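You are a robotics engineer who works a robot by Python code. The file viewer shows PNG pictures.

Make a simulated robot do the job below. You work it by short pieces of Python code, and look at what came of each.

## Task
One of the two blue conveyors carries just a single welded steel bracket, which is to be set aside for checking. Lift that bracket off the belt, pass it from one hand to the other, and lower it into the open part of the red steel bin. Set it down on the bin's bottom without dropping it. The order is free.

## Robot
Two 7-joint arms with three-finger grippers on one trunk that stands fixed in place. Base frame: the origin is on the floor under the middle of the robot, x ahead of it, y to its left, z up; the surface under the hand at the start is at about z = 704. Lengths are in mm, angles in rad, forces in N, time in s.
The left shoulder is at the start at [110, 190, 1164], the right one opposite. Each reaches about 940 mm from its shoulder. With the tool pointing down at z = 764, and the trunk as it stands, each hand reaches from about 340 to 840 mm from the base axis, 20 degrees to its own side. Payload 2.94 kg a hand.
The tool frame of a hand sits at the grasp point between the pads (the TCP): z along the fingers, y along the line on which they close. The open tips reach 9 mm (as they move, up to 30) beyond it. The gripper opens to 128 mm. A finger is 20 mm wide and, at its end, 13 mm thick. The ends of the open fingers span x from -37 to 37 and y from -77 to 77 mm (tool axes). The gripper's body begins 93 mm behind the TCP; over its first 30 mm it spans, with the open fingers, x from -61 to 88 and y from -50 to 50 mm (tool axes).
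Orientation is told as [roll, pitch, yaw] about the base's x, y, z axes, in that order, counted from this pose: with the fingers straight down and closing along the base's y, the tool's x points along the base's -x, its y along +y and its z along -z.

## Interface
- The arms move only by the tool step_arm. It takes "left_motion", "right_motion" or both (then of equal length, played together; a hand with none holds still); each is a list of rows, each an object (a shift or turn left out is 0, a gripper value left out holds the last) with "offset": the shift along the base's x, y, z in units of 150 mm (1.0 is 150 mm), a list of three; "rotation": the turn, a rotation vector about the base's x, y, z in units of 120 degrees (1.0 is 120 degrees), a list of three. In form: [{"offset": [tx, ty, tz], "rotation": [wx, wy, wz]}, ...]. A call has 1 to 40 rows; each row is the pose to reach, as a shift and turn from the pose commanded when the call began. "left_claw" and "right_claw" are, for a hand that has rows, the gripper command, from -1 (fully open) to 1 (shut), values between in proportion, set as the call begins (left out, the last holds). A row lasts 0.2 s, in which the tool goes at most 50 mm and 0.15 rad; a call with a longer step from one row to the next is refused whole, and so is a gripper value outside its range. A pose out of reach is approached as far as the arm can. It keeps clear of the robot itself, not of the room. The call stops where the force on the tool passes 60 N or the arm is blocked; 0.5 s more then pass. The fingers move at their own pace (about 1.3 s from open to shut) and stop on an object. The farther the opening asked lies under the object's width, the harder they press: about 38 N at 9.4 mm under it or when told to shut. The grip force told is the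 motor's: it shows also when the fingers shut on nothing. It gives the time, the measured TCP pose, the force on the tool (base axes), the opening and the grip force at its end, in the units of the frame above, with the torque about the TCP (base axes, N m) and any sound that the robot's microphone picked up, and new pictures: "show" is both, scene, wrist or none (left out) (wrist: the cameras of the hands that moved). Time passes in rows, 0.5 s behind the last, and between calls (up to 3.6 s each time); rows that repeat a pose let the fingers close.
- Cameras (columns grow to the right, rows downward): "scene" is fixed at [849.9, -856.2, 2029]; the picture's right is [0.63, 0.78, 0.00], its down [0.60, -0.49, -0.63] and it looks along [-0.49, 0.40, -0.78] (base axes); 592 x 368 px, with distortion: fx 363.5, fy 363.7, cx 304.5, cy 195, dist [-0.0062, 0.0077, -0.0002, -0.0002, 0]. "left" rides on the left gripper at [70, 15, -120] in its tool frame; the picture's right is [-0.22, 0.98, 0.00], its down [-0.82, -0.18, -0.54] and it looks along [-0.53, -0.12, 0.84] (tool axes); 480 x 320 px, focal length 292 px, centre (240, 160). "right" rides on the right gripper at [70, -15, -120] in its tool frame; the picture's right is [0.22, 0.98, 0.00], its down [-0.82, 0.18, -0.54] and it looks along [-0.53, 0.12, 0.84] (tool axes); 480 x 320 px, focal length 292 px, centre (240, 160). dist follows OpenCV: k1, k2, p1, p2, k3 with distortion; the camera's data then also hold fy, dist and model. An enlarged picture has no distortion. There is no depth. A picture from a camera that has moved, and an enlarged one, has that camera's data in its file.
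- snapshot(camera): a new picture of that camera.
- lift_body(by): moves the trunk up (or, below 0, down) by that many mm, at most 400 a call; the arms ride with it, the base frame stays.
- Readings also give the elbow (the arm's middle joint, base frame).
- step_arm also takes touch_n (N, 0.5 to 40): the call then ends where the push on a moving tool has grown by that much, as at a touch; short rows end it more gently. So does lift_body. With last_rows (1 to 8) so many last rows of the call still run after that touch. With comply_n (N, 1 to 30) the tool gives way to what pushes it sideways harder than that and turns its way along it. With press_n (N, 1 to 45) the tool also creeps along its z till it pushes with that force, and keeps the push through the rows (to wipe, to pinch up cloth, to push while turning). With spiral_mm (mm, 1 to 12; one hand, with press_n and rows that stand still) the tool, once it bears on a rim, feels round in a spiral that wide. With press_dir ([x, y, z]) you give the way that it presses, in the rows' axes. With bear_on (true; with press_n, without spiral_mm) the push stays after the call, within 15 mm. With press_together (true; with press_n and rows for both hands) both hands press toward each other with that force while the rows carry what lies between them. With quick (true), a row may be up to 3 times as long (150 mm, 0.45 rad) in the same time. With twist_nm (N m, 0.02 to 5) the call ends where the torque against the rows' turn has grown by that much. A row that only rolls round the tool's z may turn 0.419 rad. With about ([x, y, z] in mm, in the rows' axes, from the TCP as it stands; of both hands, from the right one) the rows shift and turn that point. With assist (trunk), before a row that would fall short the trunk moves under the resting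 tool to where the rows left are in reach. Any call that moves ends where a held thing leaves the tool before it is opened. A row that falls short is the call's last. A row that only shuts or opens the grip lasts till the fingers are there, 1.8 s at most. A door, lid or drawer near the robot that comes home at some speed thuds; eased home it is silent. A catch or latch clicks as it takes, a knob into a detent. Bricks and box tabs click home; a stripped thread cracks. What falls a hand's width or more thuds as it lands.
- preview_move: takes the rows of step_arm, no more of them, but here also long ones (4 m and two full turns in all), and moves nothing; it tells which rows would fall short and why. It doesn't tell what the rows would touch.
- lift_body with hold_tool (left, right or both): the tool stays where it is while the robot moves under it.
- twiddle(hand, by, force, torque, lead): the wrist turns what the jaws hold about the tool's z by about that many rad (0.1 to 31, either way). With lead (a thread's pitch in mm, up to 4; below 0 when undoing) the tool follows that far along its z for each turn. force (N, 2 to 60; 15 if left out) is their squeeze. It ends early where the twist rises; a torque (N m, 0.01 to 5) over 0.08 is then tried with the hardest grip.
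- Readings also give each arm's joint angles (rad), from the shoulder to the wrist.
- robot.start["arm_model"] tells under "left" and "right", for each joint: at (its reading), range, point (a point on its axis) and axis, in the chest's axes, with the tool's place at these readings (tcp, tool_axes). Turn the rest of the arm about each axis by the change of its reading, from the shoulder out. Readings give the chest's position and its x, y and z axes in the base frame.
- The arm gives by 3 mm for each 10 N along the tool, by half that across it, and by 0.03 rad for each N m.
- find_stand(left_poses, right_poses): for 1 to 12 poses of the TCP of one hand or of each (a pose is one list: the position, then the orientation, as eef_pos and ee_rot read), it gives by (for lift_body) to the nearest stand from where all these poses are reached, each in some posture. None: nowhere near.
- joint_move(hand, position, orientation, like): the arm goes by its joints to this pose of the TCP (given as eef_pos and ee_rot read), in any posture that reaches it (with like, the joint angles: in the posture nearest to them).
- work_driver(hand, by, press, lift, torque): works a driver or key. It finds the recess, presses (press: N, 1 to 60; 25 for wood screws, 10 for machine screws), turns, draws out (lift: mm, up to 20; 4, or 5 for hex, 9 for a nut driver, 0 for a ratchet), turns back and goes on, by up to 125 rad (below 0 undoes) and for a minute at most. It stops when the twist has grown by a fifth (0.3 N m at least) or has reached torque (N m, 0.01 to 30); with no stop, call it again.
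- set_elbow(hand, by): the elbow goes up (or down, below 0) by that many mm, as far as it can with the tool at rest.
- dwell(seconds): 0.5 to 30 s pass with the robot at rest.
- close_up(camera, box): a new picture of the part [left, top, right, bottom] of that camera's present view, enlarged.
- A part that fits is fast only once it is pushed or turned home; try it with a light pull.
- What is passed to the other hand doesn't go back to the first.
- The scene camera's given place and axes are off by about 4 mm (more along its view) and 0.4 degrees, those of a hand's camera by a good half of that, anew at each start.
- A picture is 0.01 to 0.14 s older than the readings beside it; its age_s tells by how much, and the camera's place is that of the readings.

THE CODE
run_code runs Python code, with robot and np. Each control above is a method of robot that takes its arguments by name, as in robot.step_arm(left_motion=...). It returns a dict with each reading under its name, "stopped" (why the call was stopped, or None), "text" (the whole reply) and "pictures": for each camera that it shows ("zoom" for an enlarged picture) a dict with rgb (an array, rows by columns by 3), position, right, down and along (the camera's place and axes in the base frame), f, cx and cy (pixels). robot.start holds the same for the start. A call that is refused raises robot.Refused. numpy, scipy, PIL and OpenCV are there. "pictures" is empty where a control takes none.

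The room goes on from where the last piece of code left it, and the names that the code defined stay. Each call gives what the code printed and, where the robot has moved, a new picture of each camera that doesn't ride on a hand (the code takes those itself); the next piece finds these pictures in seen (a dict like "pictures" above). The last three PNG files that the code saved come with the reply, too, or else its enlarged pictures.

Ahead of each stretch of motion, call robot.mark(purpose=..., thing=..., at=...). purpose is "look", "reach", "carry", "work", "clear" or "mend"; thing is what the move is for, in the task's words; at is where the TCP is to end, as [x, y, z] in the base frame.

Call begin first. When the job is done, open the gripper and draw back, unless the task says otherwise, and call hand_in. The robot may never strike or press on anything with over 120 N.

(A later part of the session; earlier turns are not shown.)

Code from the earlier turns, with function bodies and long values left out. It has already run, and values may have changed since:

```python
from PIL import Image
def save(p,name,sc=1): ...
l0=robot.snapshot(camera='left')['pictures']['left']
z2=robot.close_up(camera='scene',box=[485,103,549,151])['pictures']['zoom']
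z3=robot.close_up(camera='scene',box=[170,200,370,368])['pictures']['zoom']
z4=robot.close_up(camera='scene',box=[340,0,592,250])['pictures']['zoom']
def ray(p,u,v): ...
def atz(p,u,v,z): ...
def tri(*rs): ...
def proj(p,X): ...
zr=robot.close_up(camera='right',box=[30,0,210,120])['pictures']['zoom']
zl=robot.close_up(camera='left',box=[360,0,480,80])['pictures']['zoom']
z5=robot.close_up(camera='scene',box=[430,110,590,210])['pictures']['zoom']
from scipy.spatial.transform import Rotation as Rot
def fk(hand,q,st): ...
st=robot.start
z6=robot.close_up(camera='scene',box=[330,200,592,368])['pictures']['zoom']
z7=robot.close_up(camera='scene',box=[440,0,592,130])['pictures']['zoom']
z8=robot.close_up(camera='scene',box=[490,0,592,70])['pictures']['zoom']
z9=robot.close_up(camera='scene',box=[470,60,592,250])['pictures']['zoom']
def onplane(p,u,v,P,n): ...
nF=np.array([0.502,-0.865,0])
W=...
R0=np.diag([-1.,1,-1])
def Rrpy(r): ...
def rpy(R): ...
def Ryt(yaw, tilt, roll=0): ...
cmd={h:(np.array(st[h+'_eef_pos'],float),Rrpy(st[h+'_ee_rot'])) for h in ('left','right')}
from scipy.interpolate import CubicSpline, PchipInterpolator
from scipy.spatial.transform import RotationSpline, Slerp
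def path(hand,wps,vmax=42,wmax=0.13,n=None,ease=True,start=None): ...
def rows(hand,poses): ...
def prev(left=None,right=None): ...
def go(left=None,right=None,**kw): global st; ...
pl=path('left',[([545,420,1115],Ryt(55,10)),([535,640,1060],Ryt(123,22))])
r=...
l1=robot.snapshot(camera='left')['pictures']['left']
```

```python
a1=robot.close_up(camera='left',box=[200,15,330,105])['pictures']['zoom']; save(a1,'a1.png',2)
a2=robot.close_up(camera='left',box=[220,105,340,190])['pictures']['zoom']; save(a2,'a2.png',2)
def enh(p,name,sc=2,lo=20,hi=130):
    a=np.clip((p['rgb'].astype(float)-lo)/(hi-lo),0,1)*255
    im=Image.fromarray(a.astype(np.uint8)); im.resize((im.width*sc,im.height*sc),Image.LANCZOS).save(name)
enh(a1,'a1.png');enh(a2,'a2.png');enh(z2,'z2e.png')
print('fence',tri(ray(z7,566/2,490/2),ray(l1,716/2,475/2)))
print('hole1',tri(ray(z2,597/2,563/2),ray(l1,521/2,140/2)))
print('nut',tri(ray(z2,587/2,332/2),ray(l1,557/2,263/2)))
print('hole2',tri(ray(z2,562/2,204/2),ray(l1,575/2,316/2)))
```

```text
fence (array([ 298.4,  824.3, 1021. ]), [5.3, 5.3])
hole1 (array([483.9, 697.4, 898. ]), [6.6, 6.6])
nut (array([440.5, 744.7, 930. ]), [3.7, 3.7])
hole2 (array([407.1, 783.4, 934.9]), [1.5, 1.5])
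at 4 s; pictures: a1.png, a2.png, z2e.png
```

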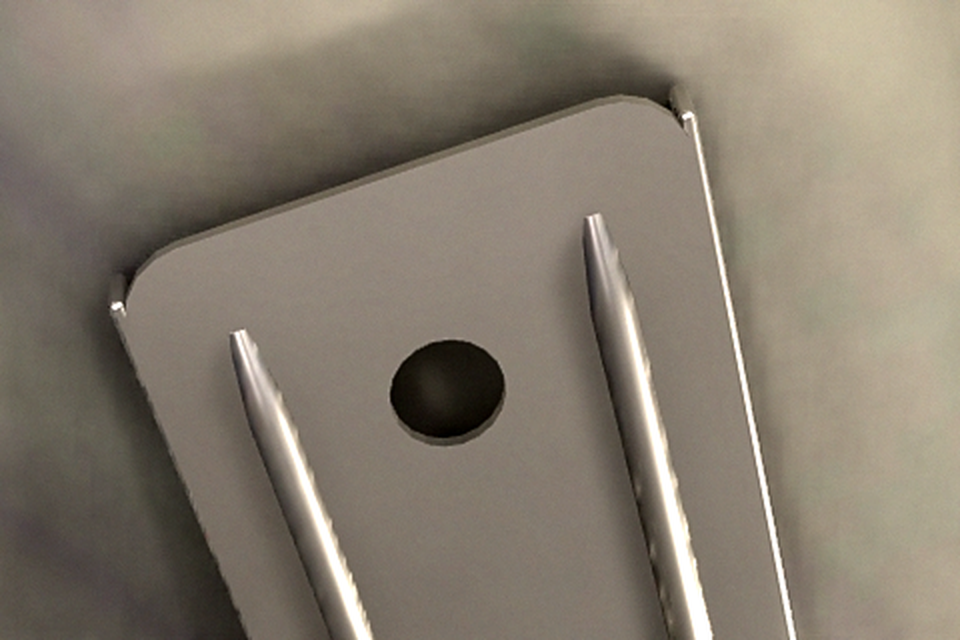

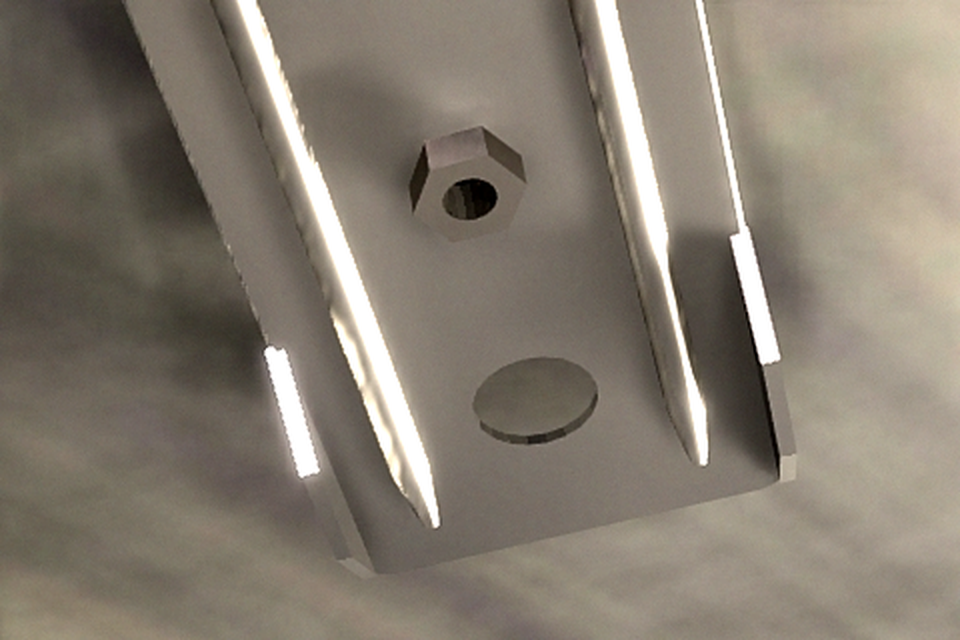

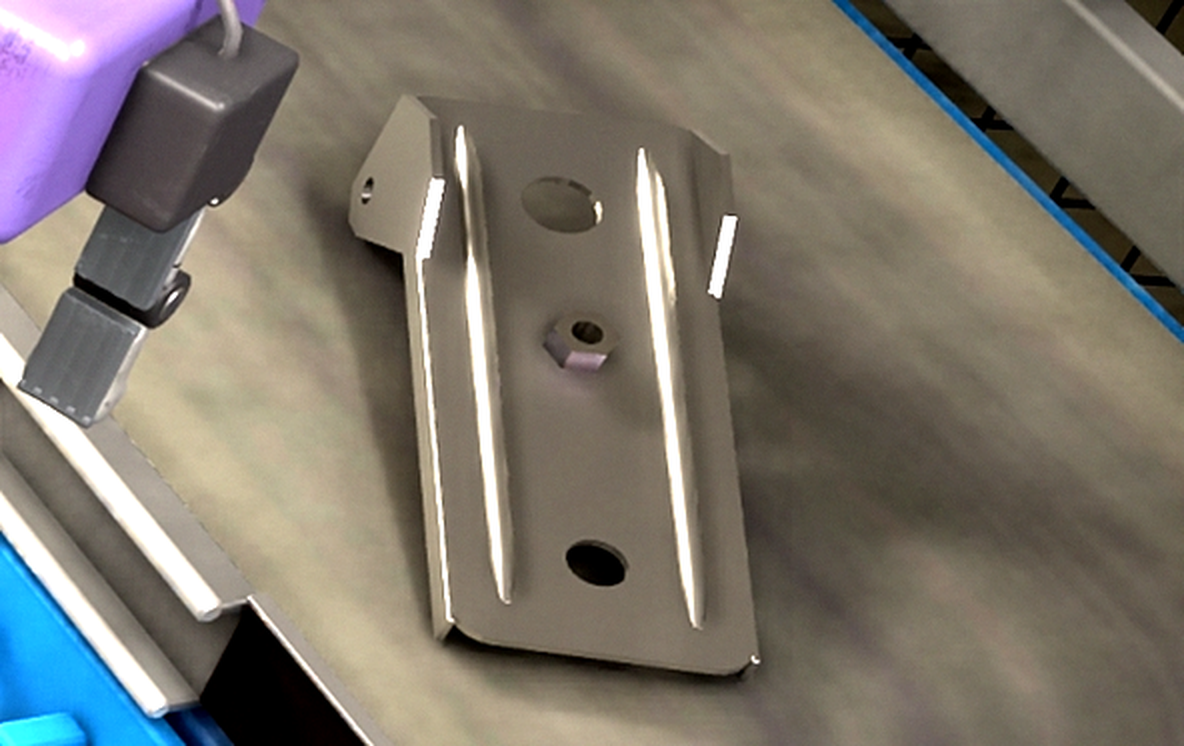

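```python
from scipy.optimize import least_squares
def corr(p,e):
    # e: 3 shifts (mm), 3 turns (deg), in the camera's own axes
    A=np.array([p['right'],p['down'],p['along']],float).T
    U,_,Vt=np.linalg.svd(A); A=U@Vt
    A2=A@Rot.from_rotvec(np.radians(e[3:])).as_matrix()
    q={k:v for k,v in p.items()}; q['position']=np.array(p['position'])+A@e[:3]; q['right'],q['down'],q['along']=A2.T
    return q
names=['wr','s1','s2','h1','h2','sn','hn','wf','nf','hf','we','e0','n0','e1','n1','e2','e3','n3']
init=dict(wr=25,s1=15,s2=190,h1=30,h2=165,sn=110,hn=8,wf=41,nf=0,hf=8,we=41,e0=140,n0=0,e1=160,n1=10,e2=185,e3=200,n3=0)
def feats(g):
    F={'hole1':(g['h1'],0,0),'hole2':(g['h2'],0,0),'nut':(g['sn'],0,g['hn'])}
    for k,s in (('R',1),('L',-1)):
        F['ribn'+k]=(g['s1'],s*g['wr'],0.3);F['ribf'+k]=(g['s2'],s*g['wr'],0.3)
        F['ft'+k]=(0,s*g['wf'],g['nf']);F['fb'+k]=(0,s*g['wf'],-g['hf'])
        F['e0'+k]=(g['e0'],s*g['we'],g['n0']);F['e1'+k]=(g['e1'],s*g['we'],g['n1']);F['e2'+k]=(g['e2'],s*g['we'],g['n1']);F['e3'+k]=(g['e3'],s*g['we'],g['n3'])
    return {k:np.array(v,float) for k,v in F.items()}
OBS=[('left',a1,dict(ribnL=(238,331),ribnR=(593,214),hole1=(447.5,392),ftL=(117,307),ftR=(688,116),fbL=(117,273),fbR=(677,87))),
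('left',a2,dict(ribfL=(434,527),ribfR=(703,464),hole2=(535,401),nut=(469,199),e0L=(274,348),e0R=(739,234),e1L=(309,475),e1R=(770,361),e2L=(346,558),e2R=(788,455),e3L=(368,576),e3R=(787,479))),
('scene',z2,dict(ribnR=(507,603),ribnL=(697,627),ribfR=(461,127),ribfL=(642,150),hole1=(597,563),hole2=(562,205),nut=(587,332),ftR=(450,621),ftL=(755,660),fbR=(440,640),fbL=(744,679),e0R=(424,257),e0L=(714,296),e1R=(437,180),e1L=(730,216),e2R=(434,118),e2L=(725,154),e3R=(408,96),e3L=(693,130)))]
TIE=[[('scene',z5,381,432),('left',zl,487,152)],[('scene',z5,418,356),('left',zl,826,42)],[('scene',z3,609,547),('right',zr,283,190)],[('scene',z3,626,636),('right',zr,549,90)],[('scene',z3,797,720),('right',zr,723,484)],[('scene',z7,566,490),('left',l1,716,475)]]
s0=robot.start
KN=[('scene',z2,20,386,np.array(s0['left_eef_pos'])+Rrpy(s0['left_ee_rot'])@[-17,64,9]),('scene',z2,90,424,np.array(s0['left_eef_pos'])+Rrpy(s0['left_ee_rot'])@[-37,64,9])]
print([proj(z2,k[4])*2 for k in KN])
def unpack(x):
    E={'scene':x[0:6],'left':x[6:12],'right':x[12:18]}
    P=x[18:21]; Rb=Rot.from_euler('xyz',np.radians([x[23],-x[22],x[21]])).as_matrix()
    return E,P,Rb,dict(zip(names,x[24:]))
def res(x):
    E,P,Rb,g=unpack(x); F=feats(g); r=[]
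    for c,p,d in OBS:
        q=corr(p,E[c])
        for k,uv in d.items(): r+=list((proj(q,P+Rb@F[k])*2-uv)/2.0)
    for t in TIE:
        qs=[corr(p,E[c]) for c,p,u,v in t]
        X,_=tri(*[ray(q,o[2]/2,o[3]/2) for q,o in zip(qs,t)])
        for q,o in zip(qs,t): r+=list((proj(q,X)*2-o[2:])/2.5)
    for c,p,u,v,X in KN: r+=list((proj(corr(p,E[c]),X)*2-(u,v))/8)
    r+=list(E['scene']/[3,3,5,.3,.3,.3])+list(E['left']/[1.7,1.7,2.5,.17,.17,.17])+list(E['right']/[1.7,1.7,2.5,.17,.17,.17])+[x[23]/0.5]
    return np.array(r)
x0=np.r_[np.zeros(18),500,690,880,127,8,0,[init[k] for k in names]]
def fit(x0):
    sol=least_squares(res,x0,loss='soft_l1'); sd=np.sqrt(np.diag(np.linalg.inv(sol.jac.T@sol.jac)))
    E,P,Rb,g=unpack(sol.x)
    print('rms',np.sqrt(np.mean(sol.fun**2)),{k:np.round(v,2).tolist() for k,v in E.items()})
    print('pose',sol.x[18:24],'sd',sd[18:24]); print({k:(round(float(v),1),round(float(s),1)) for (k,v),s in zip(g.items(),sd[24:])})
    for t in TIE: print(tri(*[ray(corr(p,E[c]),u/2,v/2) for c,p,u,v in t]))
    return sol.x
x1=fit(x0); E,P,Rb,g=unpack(x1)
q=corr(z2,E['scene'])
print('ear',[Rb.T@(onplane(q,u/2,v/2,P+Rb@[0,g['we']+1.5,0],Rb[:,1])-P) for u,v in [(403,97),(353,182),(349,215),(357,237),(403,253),(367,190),(435,638)]])
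```

```text
[array([-32.2, 369.6]), array([ 38.8, 411.6])]
rms 0.580855701066872 {'scene': [-1.59, -0.27, 0.37, 0.11, -0.35, -0.13], 'left': [-0.68, -1.06, -0.9, 0.08, -0.02, -0.04], 'right': [0.31, 0.24, 0.21, 0.01, 0.02, -0.01]}
pose [489.2 687.7 876.  129.1   8.7  -0. ] sd [1.2 2.6 2.4 0.2 0.5 0.2]
{'wr': (27.0, 0.2), 's1': (9.3, 0.6), 's2': (203.9, 1.9), 'h1': (29.5, 0.7), 'h2': (175.4, 1.6), 'sn': (114.2, 1.4), 'hn': (8.7, 1.3), 'wf': (42.6, 0.3), 'nf': (-0.2, 1.1), 'hf': (9.7, 1.1), 'we': (42.7, 0.2), 'e0': (144.1, 1.4), 'n0': (1.3, 1.0), 'e1': (163.9, 1.4), 'n1': (15.1, 1.0), 'e2': (189.9, 1.6), 'e3': (213.9, 1.9), 'n3': (0.8, 1.2)}
(array([446.7, 518.4, 793.3]), [0.7, 0.7])
(array([433.8, 551.7, 829.5]), [0.5, 0.5])
(array([ 467.7, -680. ,  900.2]), [0.2, 0.2])
(array([ 468.7, -679.5,  705. ]), [0.6, 0.6])
(array([ 599.1, -612.3,  694.1]), [0.4, 0.4])
(array([ 276. ,  844.8, 1007.9]), [3.1, 3.1])
ear [array([213.2,  44.2,   0.7]), array([211.9,  44.2, -36.3]), array([201.6,  44.2, -40.7]), array([188.2,  44.2, -36.6]), array([154.4,  44.2,  -7.9]), array([200. ,  44.2, -27.5]), array([-0.7, 44.2, -8.5])]
at 4 s; pictures: none, as the robot has not moved
```

```python
Rg=Ryt(x1[21],x1[22])
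pre=P+Rb@[82,0,75]
print(pre)
pl=path('left',[(pre,Rg)],vmax=38)
prev(left=pl)
robot.mark(purpose='reach',thing='welded steel bracket',at=pre.tolist())
go(left=pl,left_claw=-0.75)
l2=robot.snapshot(camera='left')['pictures']['left']; save(l2,'l2.png',2)
b1=robot.close_up(camera='left',box=[140,0,350,140])['pictures']['zoom']; enh(b1,'b1.png')
b2=robot.close_up(camera='left',box=[170,130,380,270])['pictures']['zoom']; enh(b2,'b2.png')
st2=st
```

```text
[445.2 741.8 962.5]
every row is in reach
t: 6.2
left_eef_pos: [446.0, 741.8, 962.5]
left_ee_rot: [0.003, -0.154, 2.248]
left_wrist_force: [0.0, -0.6, 0.4]
left_wrist_torque: [-0.01, 0.0, 0.01]
left_grip_width: 112.2
left_grasp_force: 0.0
left_joint angles: [1.309, 1.894, -1.122, 1.058, -1.3, 1.44, -1.328]
left_elbow: [180.1, 539.3, 1242.5]
right_eef_pos: [430.9, -490.7, 1166.5]
right_ee_rot: [0.0, 0.0, -0.001]
right_wrist_force: [0.8, -0.2, 0.2]
right_wrist_torque: [0.0, -0.02, 0.02]
right_grip_width: 128.0
right_grasp_force: 0.0
right_joint angles: [-0.492, 1.805, 1.508, 1.637, 1.852, -2.011, 0.281]
right_elbow: [133.0, -544.8, 1255.1]
left joints allow a turn about the tool's z of: [1.571, -4.189]
trunk travel left (down, up): [-370.0, 177.0]
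chest position: [62.0, -0.7, 1162.1]
chest axes: [[0.8582, 0.0001, -0.5133], [-0.0001, 1.0, 0.0001], [0.5133, 0.0, 0.8582]]
at 6 s; pictures: scene, l2.png, b1.png, b2.png
```

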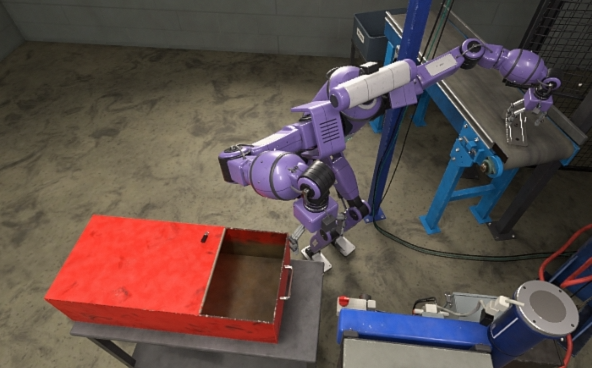

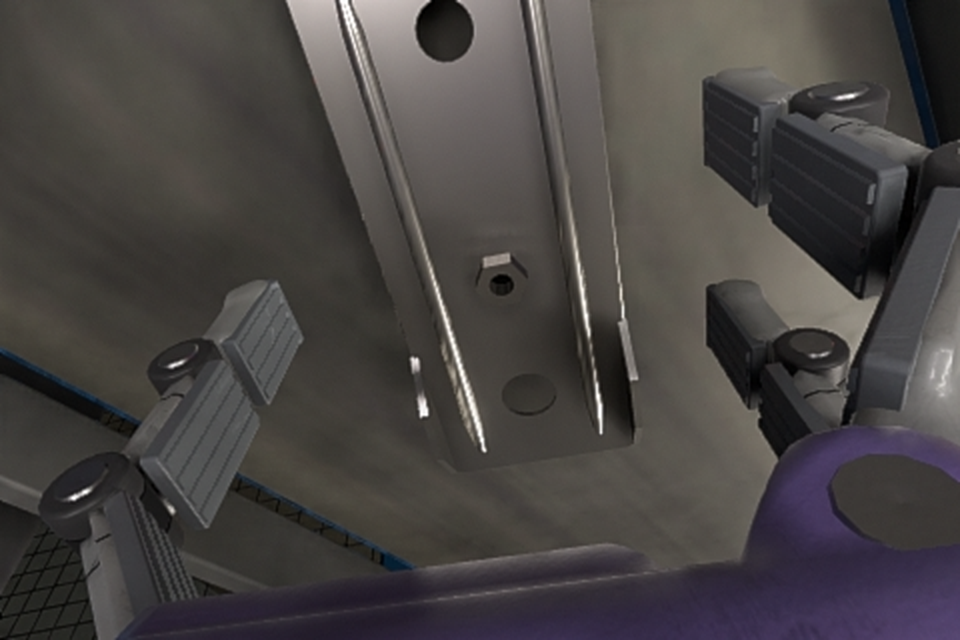

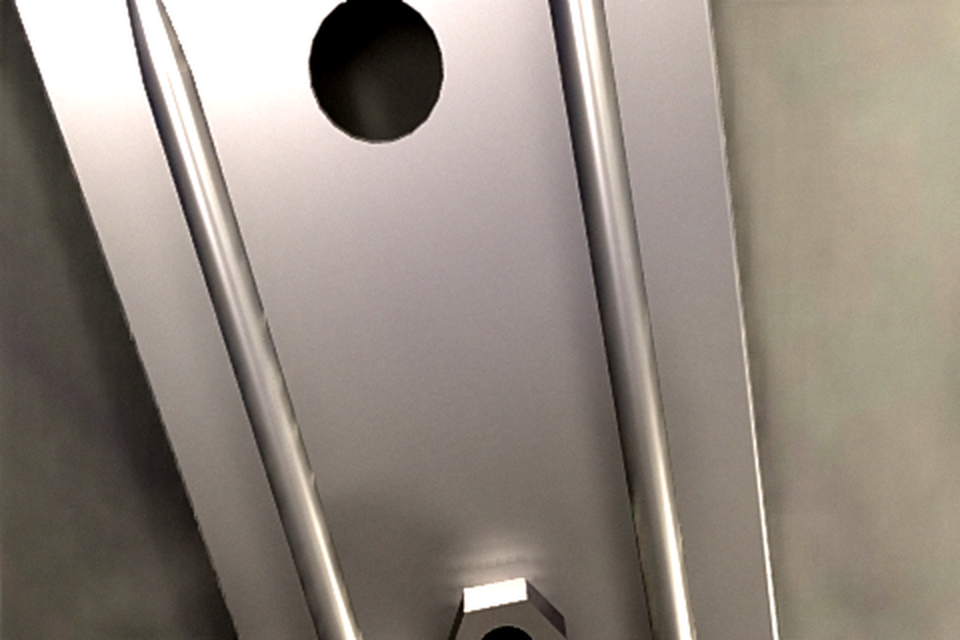

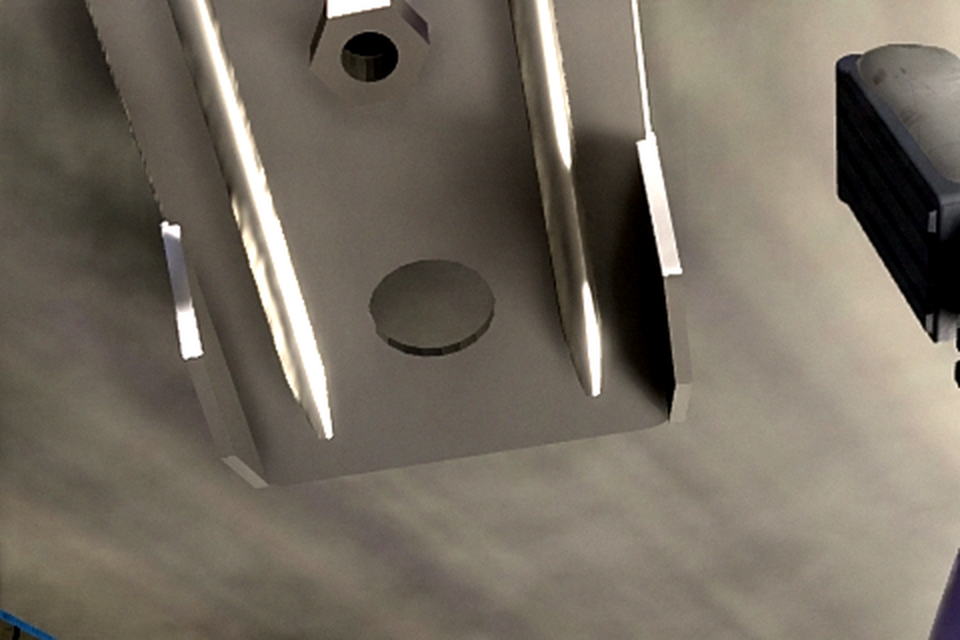

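```python
OBS+= [('left',b1,dict(hole1=(376.5,68))),('left',b2,dict(nut=(370,56),hole2=(432.5,308),ribfL=(327,438),ribfR=(596,395),e0L=(169,224),e0R=(646,141),e1L=(192,357),e1R=(672,274),e2L=(230,458),e2R=(684,384),e3L=(260,487),e3R=(678,421)))]
x2=fit(x1); E,P,Rb,g=unpack(x2)
def tool(st_,h): return np.array(st_[h+'_eef_pos'],float),Rrpy(st_[h+'_ee_rot'])
def ontool(p,st_,h,u,v,axis,val):
    T,Rt=tool(st_,h); return Rt.T@(onplane(corr(p,E[h]),u,v,T+Rt[:,axis]*val,Rt[:,axis])-T)
print('128',[ontool(l0,s0,'left',u/2,v/2,0,x) for u,v,x in [(753,78,37),(752,170,17),(747,294,-17),(746,352,-37),(240,302,10),(270,361,-10)]])
print('112',[ontool(l2,st2,'left',u/2,v/2,0,x) for u,v,x in [(703,79,37),(704,165,17),(707,286,-17),(707,343,-37),(277,281,10),(303,339,-10)]])
print('128y',[ontool(l0,s0,'left',u/2,v/2,1,x) for u,v,x in [(753,78,64),(752,170,64),(747,294,64),(746,352,64),(240,302,-64),(270,361,-64)]])
print('112y',[ontool(l2,st2,'left',u/2,v/2,1,x) for u,v,x in [(703,79,56.1),(704,165,56.1),(707,286,56.1),(707,343,56.1),(277,281,-56.1),(303,339,-56.1)]])
print('pads',[ontool(l2,st2,'left',u/2,v/2,0,x) for u,v,x in [(268,404,-10),(259,418,-10),(207,527,-10)]])
q=corr(b1,E['left'])
print('edges',[Rb.T@(onplane(q,u/2,v/2,P,Rb[:,2])-P) for u,v in [(14,0),(237,638),(712,0),(778,638)]])
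T,Rt=tool(st2,'left'); print('tcp in bracket',Rb.T@(T-P))
```

```text
rms 0.7697752573061335 {'scene': [-0.63, 0.18, -2.01, 0.07, -0.41, -0.2], 'left': [-4.51, -2.24, 1.23, -0.01, 0.57, 0.0], 'right': [0.37, 0.36, 0.52, -0.0, 0.02, -0.02]}
pose [489.2 688.9 874.2 129.5   9.1   0.4] sd [0.9 1.8 1.5 0.1 0.4 0.2]
{'wr': (27.0, 0.2), 's1': (9.4, 0.5), 's2': (203.2, 1.4), 'h1': (29.5, 0.5), 'h2': (174.7, 1.1), 'sn': (114.1, 0.9), 'hn': (8.5, 1.0), 'wf': (42.6, 0.2), 'nf': (0.1, 1.0), 'hf': (9.6, 1.0), 'we': (42.6, 0.2), 'e0': (144.2, 1.0), 'n0': (1.0, 0.9), 'e1': (163.8, 1.0), 'n1': (14.8, 0.8), 'e2': (189.7, 1.2), 'e3': (212.8, 1.5), 'n3': (1.2, 1.1)}
(array([446.7, 519.9, 791.3]), [0.9, 0.9])
(array([433.6, 553.4, 827.4]), [0.3, 0.3])
(array([ 468.8, -680.9,  897.4]), [0.2, 0.2])
(array([ 469.7, -680.5,  701. ]), [0.6, 0.6])
(array([ 600.7, -612.8,  690.5]), [0.3, 0.3])
(array([ 275.5,  844.7, 1007.3]), [3.0, 3.0])
128 [array([37. , 62.1, 11.4]), array([17. , 62.5, 11. ]), array([-17. ,  63. ,  12.2]), array([-37. ,  63.8,  13.4]), array([ 10. , -64.3,  10. ]), array([-10. , -65.2,  11.4])]
112 [array([37. , 55.7, 14.7]), array([17. , 56.5, 16.9]), array([-17. ,  57.3,  17.6]), array([-37. ,  57.7,  18.9]), array([ 10. , -52.6,  15.7]), array([-10. , -53.9,  17.9])]
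128y [array([35.7, 64. , 16. ]), array([15.4, 64. , 14.7]), array([-18.8,  64. ,  14.8]), array([-37.5,  64. ,  14. ]), array([ 10.3, -64. ,   9.4]), array([ -8.7, -64. ,   9.4])]
112y [array([36.6, 56.1, 16. ]), array([17.5, 56.1, 15.7]), array([-14.6,  56.1,  13.9]), array([-33.2,  56.1,  14.1]), array([  6.7, -56.1,  22.9]), array([-12.7, -56.1,  22.4])]
pads [array([-10. , -55.9,  -9. ]), array([-10. , -56.7, -13.8]), array([-10. , -57.4, -44.2])]
edges [array([ 11.7, -42.6,   0. ]), array([106.5, -43.5,   0. ]), array([31.4, 44.3, -0. ]), array([126.6,  43.7,  -0. ])]
tcp in bracket [81.4  0.2 76.4]
at 6 s; pictures: none, as the robot has not moved
```

```python
z2b=robot.close_up(camera='scene',box=[485,103,549,151])['pictures']['zoom']; enh(z2b,'z2b.png')
Es=E.copy(); E={**E,'left':np.zeros(6)}
print('128',[ontool(l0,s0,'left',u/2,v/2,0,x) for u,v,x in [(753,78,37),(752,170,17),(747,294,-17),(746,352,-37),(240,302,10),(270,361,-10)]])
print('112',[ontool(l2,st2,'left',u/2,v/2,0,x) for u,v,x in [(703,79,37),(704,165,17),(707,286,-17),(707,343,-37),(277,281,10),(303,339,-10)]])
E=Es
F=feats(g)
def pnp(obs,P0,Rb0,Ec=None):
    def r(x):
        R=Rb0@Rot.from_rotvec(x[3:]).as_matrix(); o=[]
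        for c,p,d in obs:
            q=corr(p,(Ec or {}).get(c,np.zeros(6)))
            for k,uv in d.items(): o+=list(proj(q,P0+x[:3]+R@F[k])*2-uv)
        return np.array(o)
    s=least_squares(r,np.zeros(6),x_scale=[1,1,1,.01,.01,.01],loss='soft_l1',f_scale=2); print('rms px',np.sqrt(np.mean(s.fun**2)))
    return P0+s.x[:3],Rb0@Rot.from_rotvec(s.x[3:]).as_matrix()
for ob in (OBS[:2],OBS[3:]):
    Pp,Rp=pnp(ob,P,Rb); print(Pp,'tcp in bracket',Rp.T@(T-Pp),Rot.from_matrix(Rp).as_euler('xyz',degrees=True))
f1=robot.close_up(camera='left',box=[0,120,200,280])['pictures']['zoom']; save(f1,'f1.png',2)
z10=robot.close_up(camera='scene',box=[480,60,592,160])['pictures']['zoom']; save(z10,'z10.png',2)
```

```text
128 [array([37. , 61.9,  1.5]), array([17. , 63.3,  4.1]), array([-17. ,  64.3,   7.4]), array([-37. ,  65.2,   9.2]), array([ 10. , -59.7,   4.1]), array([-10. , -61.1,   6.3])]
112 [array([37. , 56. ,  4.6]), array([17. , 57.6,  9.8]), array([-17. ,  58.9,  12.6]), array([-37. ,  59.3,  14.5]), array([ 10. , -48.1,   9.7]), array([-10. , -50. ,  12.7])]
rms px 1.063882624804369
[487.9 688.8 876.7] tcp in bracket [80.  -0.8 74.3] [  0.1  -8.9 129.1]
rms px 1.200974011381169
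[485.9 688.2 876.3] tcp in bracket [79.6 -2.4 74.5] [  0.3  -9.1 129. ]
at 6 s; pictures: z2b.png, f1.png, z10.png
```

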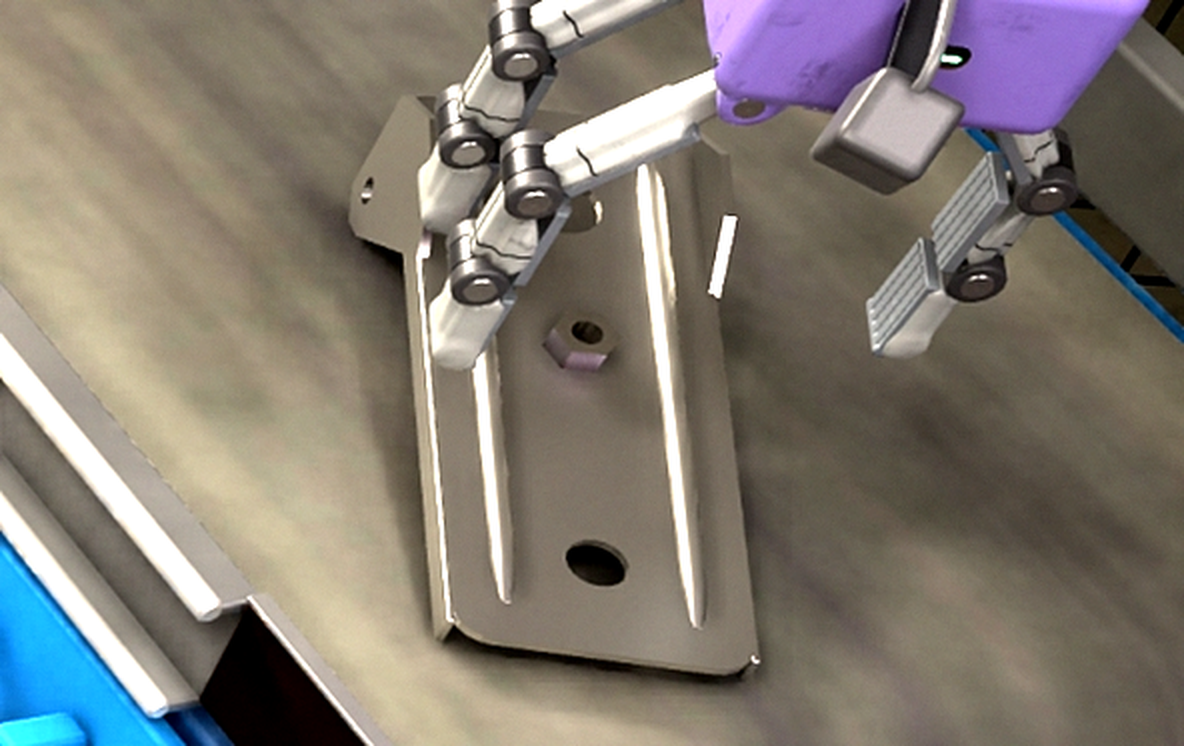

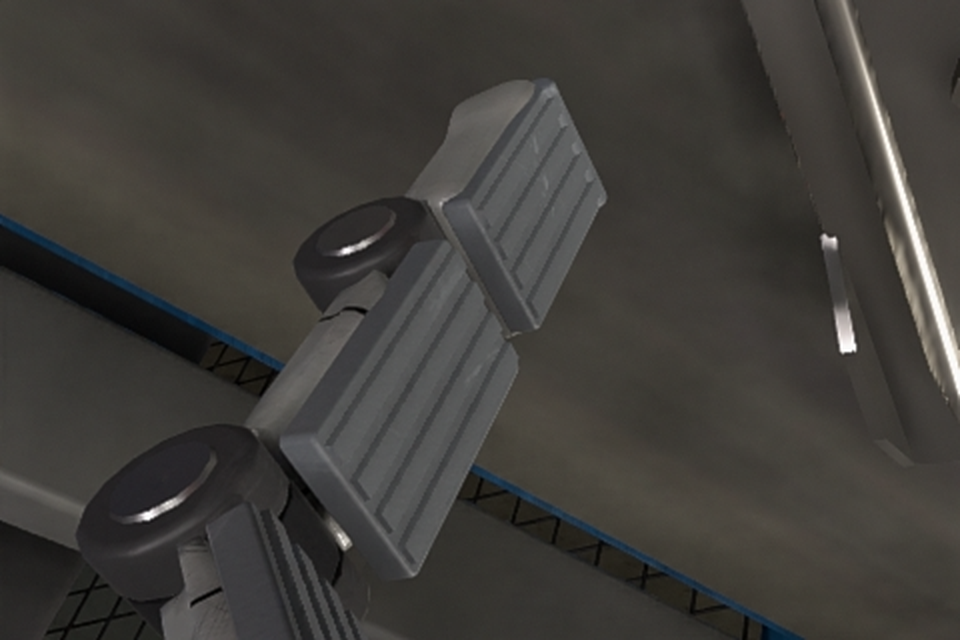

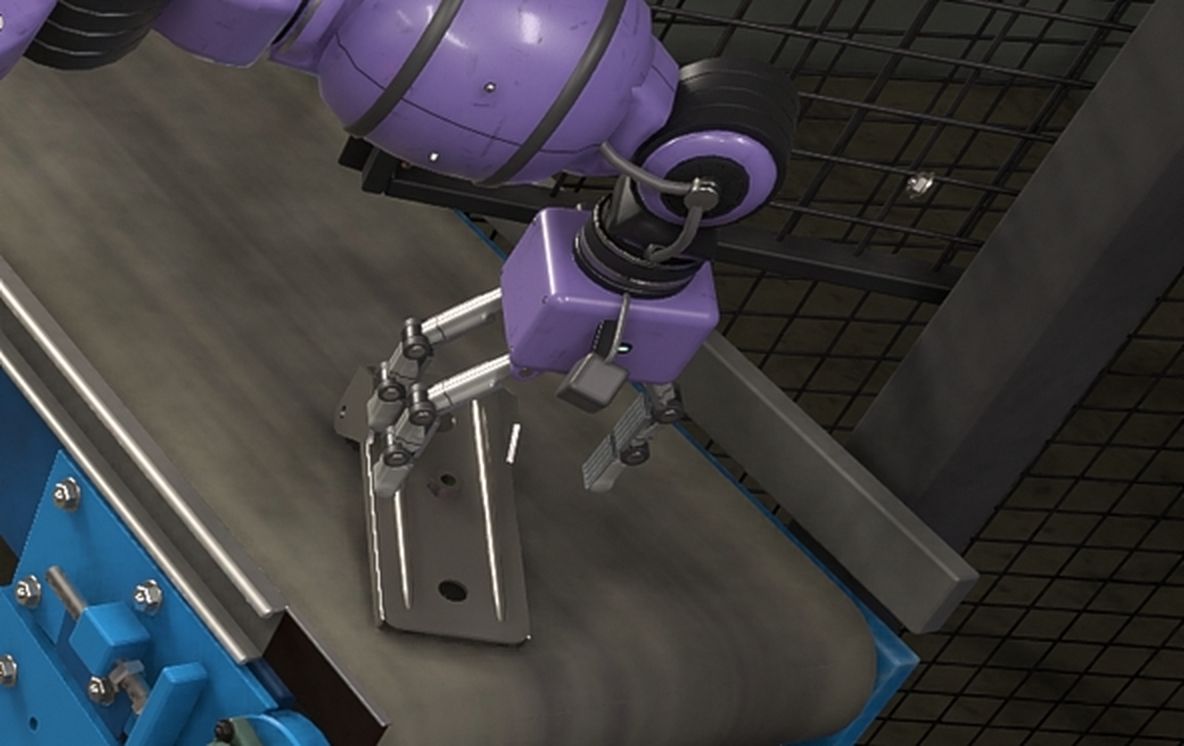

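```python
Rg=Ryt(129.4,9.0)
gp=P+Rb@[85,-0.5,9.0]
print(gp)
robot.mark(purpose='reach',thing='welded steel bracket',at=gp.tolist())
go(left=path('left',[(gp,Rg)],vmax=18))
if not st['stopped'] and np.linalg.norm(st['left_wrist_force'])<5:
    go(left=[(gp,Rg)]*2,left_claw=1.0)
l3=robot.snapshot(camera='left')['pictures']['left']; save(l3,'l3.png',2)
st3=st
z11=robot.close_up(camera='scene',box=[480,95,560,155])['pictures']['zoom']; enh(z11,'z11.png',hi=170)
```

```text
[437.2 753.  896.5]
t: 7.7
left_eef_pos: [438.2, 753.1, 897.8]
left_ee_rot: [0.001, -0.157, 2.259]
left_wrist_force: [-0.1, 0.2, 0.5]
left_wrist_torque: [0.01, 0.0, -0.01]
left_grip_width: 112.2
left_grasp_force: 0.0
left_joint angles: [1.204, 1.841, -1.178, 1.033, -1.234, 1.29, -1.344]
left_elbow: [193.1, 542.4, 1221.3]
right_eef_pos: [430.8, -490.8, 1166.5]
right_ee_rot: [0.0, 0.0, -0.001]
right_wrist_force: [0.6, -0.3, 0.3]
right_wrist_torque: [0.01, -0.01, -0.02]
right_grip_width: 128.0
right_grasp_force: 0.0
right_joint angles: [-0.492, 1.805, 1.506, 1.637, 1.85, -2.011, 0.281]
right_elbow: [133.0, -544.8, 1255.1]
left joints allow a turn about the tool's z of: [1.571, -4.363]
trunk travel left (down, up): [-370.0, 177.0]
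chest position: [62.0, -0.7, 1162.1]
chest axes: [[0.8582, 0.0001, -0.5133], [0.0, 1.0, 0.0001], [0.5133, -0.0001, 0.8582]]
t: 9.1
left_eef_pos: [437.9, 751.9, 898.7]
left_ee_rot: [0.006, -0.158, 2.257]
left_wrist_force: [0.0, -1.2, 0.6]
left_mean force: [-0.7, -0.72, 1.26]
left_wrist_torque: [0.24, 0.27, 0.14]
left_grip_width: 88.2
left_grasp_force: 37.8
left_joint angles: [1.206, 1.84, -1.176, 1.025, -1.234, 1.297, -1.349]
left_elbow: [191.7, 542.0, 1219.7]
right_eef_pos: [430.8, -490.9, 1166.4]
right_ee_rot: [0.0, 0.0, -0.001]
right_wrist_force: [0.2, 0.7, 0.3]
right_mean force: [-0.17, -0.08, 0.21]
right_wrist_torque: [-0.02, -0.02, -0.02]
right_grip_width: 128.0
right_grasp_force: 0.0
right_joint angles: [-0.492, 1.805, 1.506, 1.637, 1.85, -2.011, 0.281]
right_elbow: [133.0, -544.8, 1255.1]
left joints allow a turn about the tool's z of: [1.571, -4.363]
trunk travel left (down, up): [-370.0, 177.0]
chest position: [61.9, -0.9, 1162.1]
chest axes: [[0.8583, 0.0001, -0.5132], [0.0, 1.0, 0.0002], [0.5132, -0.0002, 0.8583]]
at 9 s; pictures: scene, l3.png, z11.png
```

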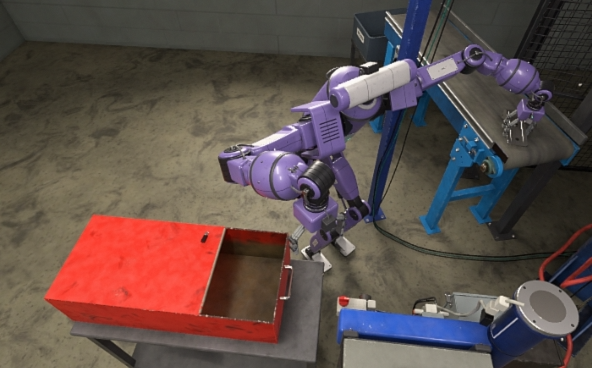

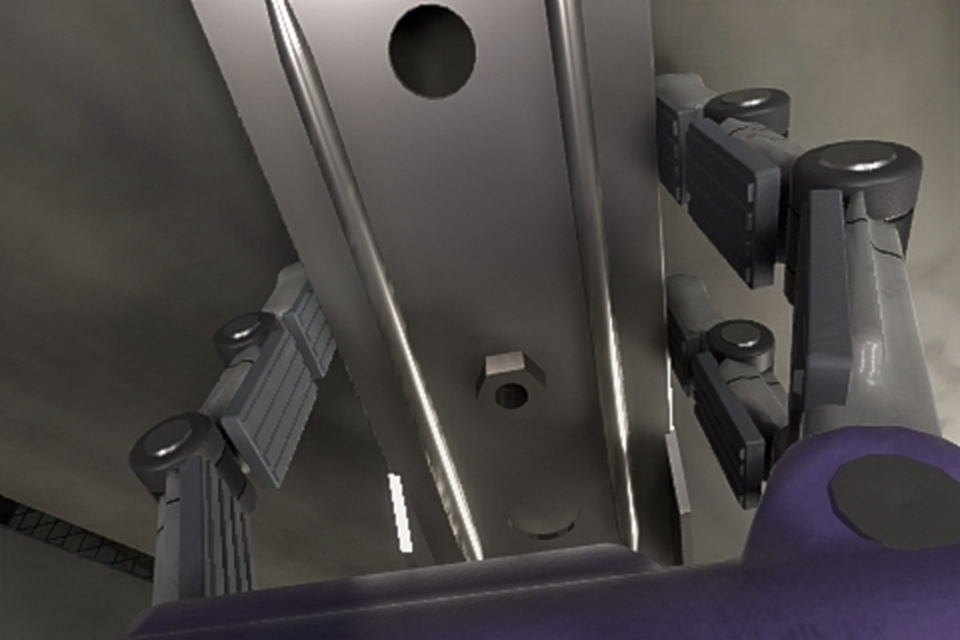

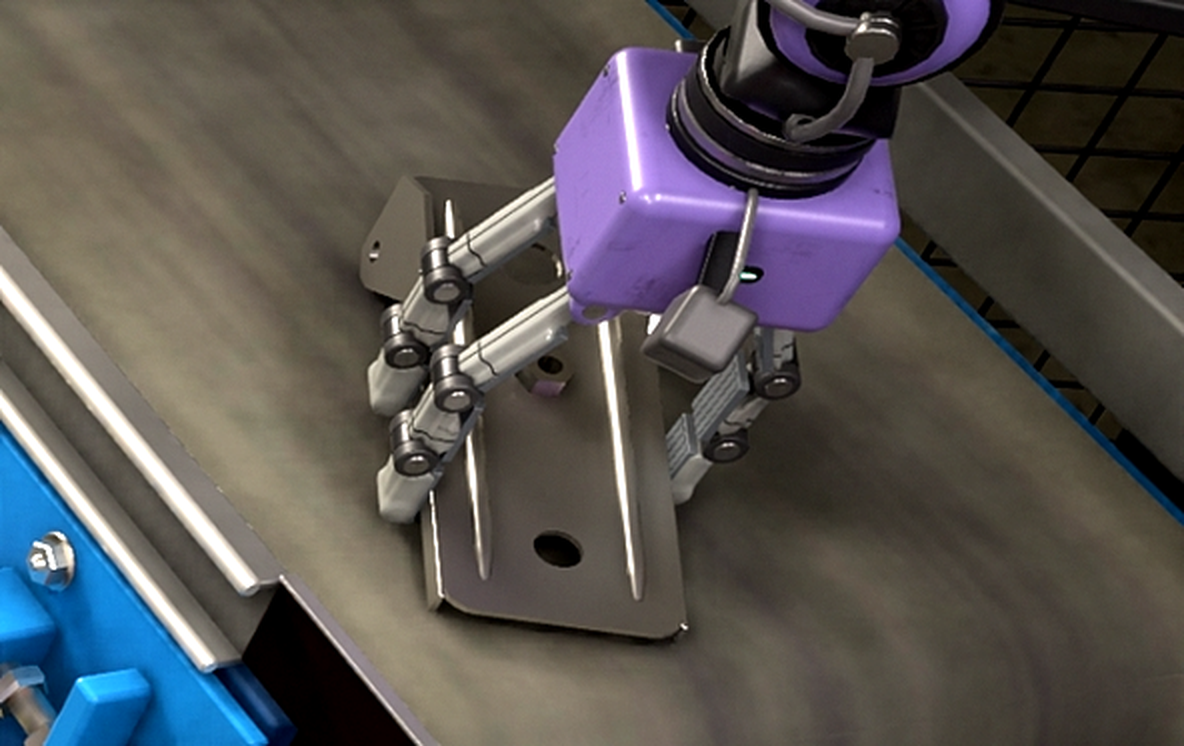

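```python
lp=gp+np.array([22,-30,80.])
robot.mark(purpose='carry',thing='welded steel bracket',at=lp.tolist())
go(left=path('left',[(gp+[2,-2.5,22],Rg),(lp,Rg)],vmax=18))
l4=robot.snapshot(camera='left')['pictures']['left']; save(l4,'l4.png',2)
st4=st
z12=robot.close_up(camera='scene',box=[485,80,575,150])['pictures']['zoom']; enh(z12,'z12.png',hi=170)
```

```text
t: 10.8
left_eef_pos: [459.9, 724.8, 975.6]
left_ee_rot: [0.002, -0.153, 2.257]
left_wrist_force: [0.2, -0.5, -4.6]
left_wrist_torque: [-0.06, -0.07, 0.02]
left_grip_width: 88.2
left_grasp_force: 37.8
left_joint angles: [1.312, 1.888, -1.052, 1.094, -1.34, 1.491, -1.267]
left_elbow: [185.0, 538.2, 1244.3]
right_eef_pos: [431.2, -490.2, 1166.6]
right_ee_rot: [-0.002, 0.0, -0.001]
right_wrist_force: [-0.6, -0.2, 0.3]
right_wrist_torque: [0.01, -0.01, 0.04]
right_grip_width: 128.0
right_grasp_force: 0.0
right_joint angles: [-0.492, 1.805, 1.506, 1.637, 1.85, -2.011, 0.281]
right_elbow: [133.0, -544.8, 1255.1]
left joints allow a turn about the tool's z of: [1.745, -4.189]
trunk travel left (down, up): [-370.0, 177.0]
chest position: [62.3, -0.2, 1162.0]
chest axes: [[0.8581, -0.0002, -0.5136], [0.0, 1.0, -0.0004], [0.5136, 0.0003, 0.8581]]
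at 11 s; pictures: scene, l4.png, z12.png
```

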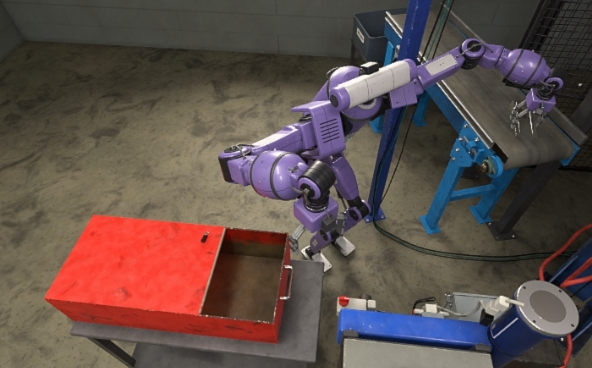

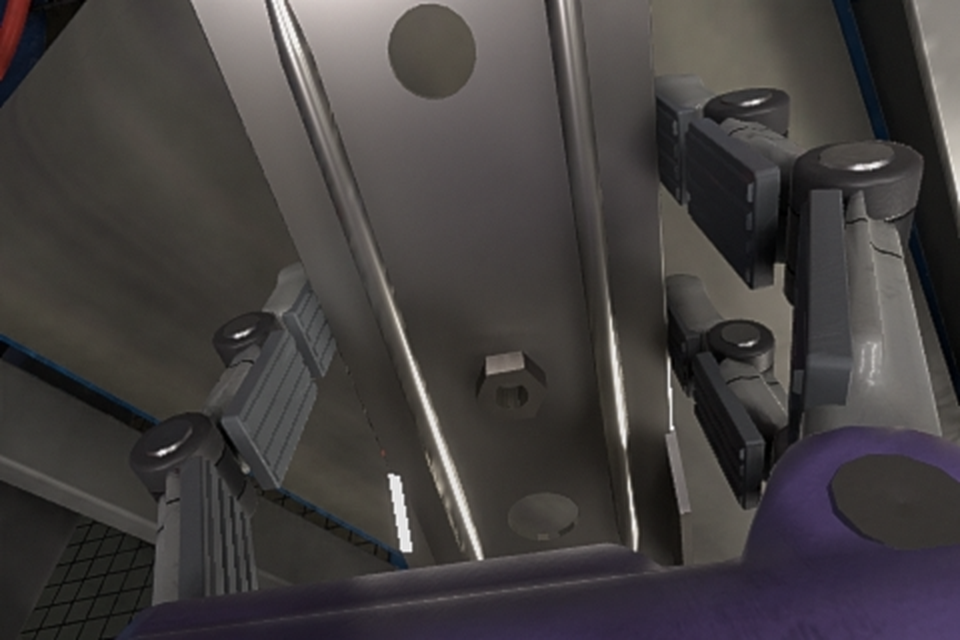

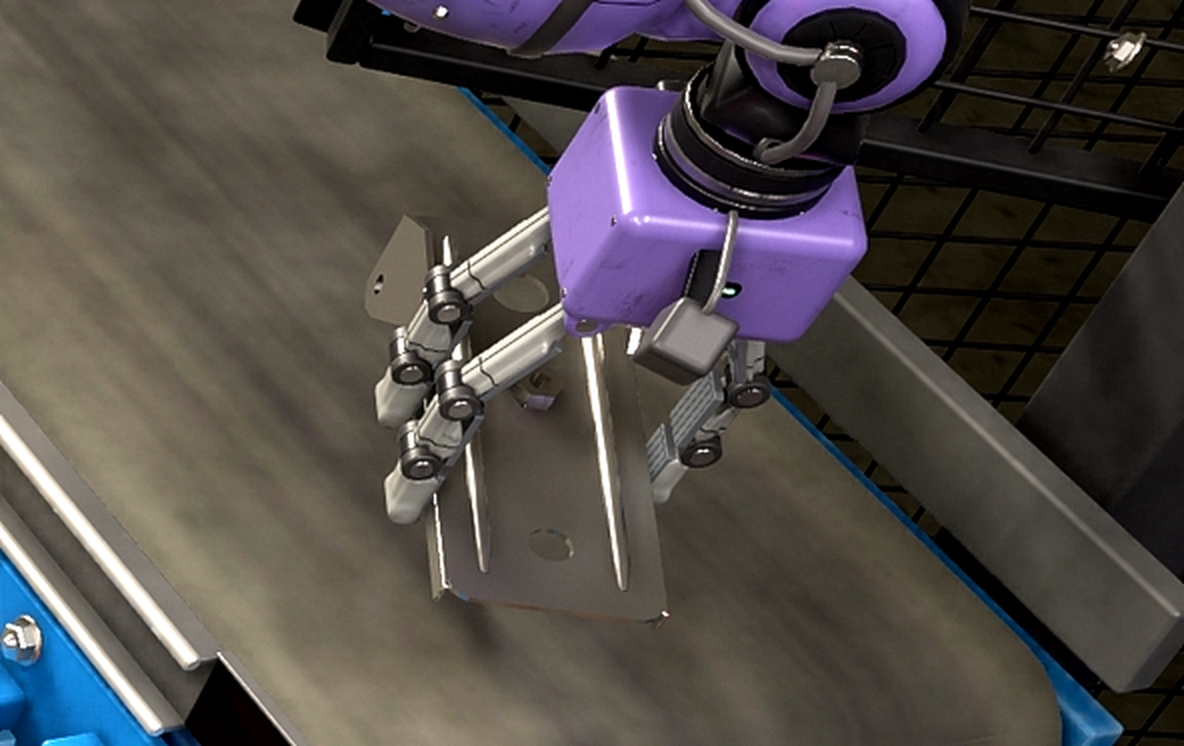

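```python
T,Rt=tool(st4,'left')
Pp,Rp=pnp([('left',l4,dict(hole1=(432,51),nut=(511.5,395.5),hole2=(544,516),e0L=(394,475),e1L=(406,552),e0R=(670,433),e1R=(685,513)))],P+[22,-30,80],Rb,E)
bL=Rt.T@(Pp-T); RbL=Rt.T@Rp; print('bracket in left tool',bL,'\n',np.round(RbL,3).tolist(),'tcp in bracket',Rp.T@(T-Pp))
RL=Rrpy([-np.pi/2,0,0]); RR=Rrpy([np.pi/2,0,0])
HL=np.array([480,10,1060.])
PbH=HL+RL@bL; RbH=RL@RbL
HR=PbH+RbH@[146,0,-15]; print('right grasp',HR)
preR=HR+[0,-95,0]
wl=[([505,600,1020],Ryt(108,9)),([540,330,1050],Ryt(45,3,-35)),(HL,RL)]
wr=[([510,-330,1090],Rrpy([np.radians(45),0,0])),(preR,RR)]
pl=path('left',wl); print(len(pl))
pr=path('right',wr,n=len(pl))
for (p,R),(p2,R2) in zip(pl,pr):
    print(p,'wrist',p-238*R[:,2],'far end',p+R@(bL+RbL@[213,0,-40]),'| R',p2,p2-238*R2[:,2])
r=prev(left=pl,right=pr)
r=prev(left=pl+[pl[-1]]*2,right=pr+[(HR+[0,-45,0],RR),(HR,RR)])
```

```text
rms px 0.5083681064131228
bracket in left tool [86.4 -1.3  9.2] 
 [[-1.0, 0.002, 0.001], [0.002, 1.0, -0.007], [-0.001, -0.007, -1.0]] tcp in bracket [86.4  1.2  9.1]
right grasp [ 539.6  -14.  1060.9]
25
[465.2 708.5 982.3] wrist [ 487.8  678.8 1217.3] far end [385.8 814.8 953.8] | R [ 434.6 -485.9 1163.1] [ 434.6 -492.3 1401. ]
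[476.7 681.6 993.3] wrist [ 497.5  650.2 1228.3] far end [405.5 793.6 965. ] | R [ 441.2 -477.2 1156.7] [ 441.2 -495.7 1394. ]
[ 491.4  645.1 1007.4] wrist [ 509.4  611.8 1242.3] far end [432.6 764.2 979.2] | R [ 449.7 -465.2 1148.5] [ 449.7 -499.6 1384. ]
[ 503.4  607.3 1018.6] wrist [ 516.4  572.2 1253.6] far end [459.7 732.6 990.2] | R [ 457.9 -452.8 1140.6] [ 457.9 -502.9 1373.2]
[ 510.2  573.4 1024.4] wrist [ 514.4  537.6 1259.7] far end [483.3 703.2 995.2] | R [ 465.8 -439.8 1132.9] [ 465.8 -505.5 1361.7]
[ 516.   543.6 1029.1] wrist [ 508.5  509.2 1264.5] far end [506.4 675.5 998.7] | R [ 473.3 -426.4 1125.7] [ 473.3 -507.4 1349.5]
[ 521.1  516.6 1033.1] wrist [ 500.   486.2 1268.2] far end [ 528.9  648.3 1001.3] | R [ 480.4 -412.6 1118.8] [ 480.4 -508.5 1336.6]
[ 525.5  491.6 1036.4] wrist [ 489.8  468.1 1270.5] far end [ 550.4  620.9 1003.5] | R [ 487.  -398.4 1112.4] [ 487.  -508.8 1323.3]
[ 529.4  467.8 1039.3] wrist [ 478.9  454.2 1271.5] far end [ 570.8  592.6 1005.5] | R [ 493.1 -383.9 1106.4] [ 493.1 -508.1 1309.4]
[ 532.7  444.6 1041.7] wrist [ 468.1  443.8 1270.8] far end [ 589.7  562.9 1007.4] | R [ 498.7 -368.9 1101. ] [ 498.7 -506.6 1295.1]
[ 535.5  421.2 1043.9] wrist [ 457.9  436.3 1268.4] far end [ 607.   531.3 1009.4] | R [ 503.7 -353.6 1096.1] [ 503.7 -504.  1280.6]
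[ 537.6  397.3 1045.8] wrist [ 449.1  430.8 1264.2] far end [ 622.3  497.6 1011.5] | R [ 508.1 -337.9 1091.9] [ 508.1 -500.5 1265.8]
[ 539.1  372.1 1047.6] wrist [ 442.2  426.4 1258.1] far end [ 635.5  461.5 1013.7] | R [ 511.8 -321.9 1088.2] [ 511.8 -495.8 1250.7]
[ 539.9  345.2 1049.2] wrist [ 437.6  422.  1249.9] far end [ 646.3  422.5 1015.9] | R [ 515.5 -305.4 1084.6] [ 515.5 -489.8 1235.1]
[ 539.8  316.  1050.7] wrist [ 435.6  416.7 1239.6] far end [ 654.6  380.7 1018. ] | R [ 519.  -288.3 1081.2] [ 519.  -482.5 1218.9]
[ 538.3  285.5 1052.2] wrist [ 435.8  410.3 1227. ] far end [ 659.7  337.  1020.1] | R [ 522.4 -270.7 1077.9] [ 522.4 -473.6 1202.1]
[ 535.3  254.  1053.7] wrist [ 437.7  402.2 1212.3] far end [ 661.7  292.2 1022.4] | R [ 525.6 -252.5 1074.7] [ 525.7 -463.4 1185. ]
[ 530.9  221.8 1055.1] wrist [ 441.1  391.8 1195.4] far end [ 660.9  246.8 1025.1] | R [ 528.6 -233.8 1071.8] [ 528.6 -451.7 1167.6]
[ 525.3  189.  1056.3] wrist [ 445.8  378.5 1176.4] far end [ 657.6  200.8 1028.4] | R [ 531.4 -214.7 1069.1] [ 531.4 -438.5 1150.1]
[ 518.5  155.6 1057.5] wrist [ 451.3  361.7 1155.7] far end [ 651.9  154.6 1032.4] | R [ 533.8 -195.1 1066.7] [ 533.8 -423.8 1132.4]
[ 510.7  121.6 1058.4] wrist [ 457.6  341.1 1133.6] far end [ 644.1  108.1 1037.5] | R [ 535.9 -175.  1064.7] [ 535.9 -407.6 1114.9]
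[ 501.9   87.  1059.2] wrist [ 464.3  316.3 1110.4] far end [ 634.2   61.4 1043.6] | R [ 537.5 -154.5 1063. ] [ 537.5 -390.  1097.4]
[ 492.2   51.6 1059.7] wrist [ 471.5  287.2 1086.9] far end [ 622.5   14.7 1050.8] | R [ 538.8 -133.5 1061.8] [ 538.8 -370.8 1080.2]
[ 484.3   24.6 1059.9] wrist [ 477.   262.3 1069.3] far end [ 612.4  -20.3 1057. ] | R [ 539.4 -117.6 1061.2] [ 539.4 -355.5 1067.6]
[ 480.   10. 1060.] wrist [ 480.  248. 1060.] far end [ 606.6  -38.9 1060.6] | R [ 539.6 -109.  1060.9] [ 539.6 -347.  1060.9]
right hand would fall short: row 16, 17, 18, 19, 20, 21, 22, 23, 24, 25 (row 16: the arm would meet the robot's body; short by 17.0 mm and 0.052 rad; another posture of the arm reaches the last pose; with assist the robot looks for a place from which the rows are in reach)
right hand would fall short: row 16, 17, 18, 19, 20, 21, 22, 23, 24, 25, 26, 27 (row 16: the arm would meet the robot's body; short by 17.0 mm and 0.052 rad; another posture of the arm reaches the last pose; with assist the robot looks for a place from which the rows are in reach)
at 11 s; pictures: scene
```

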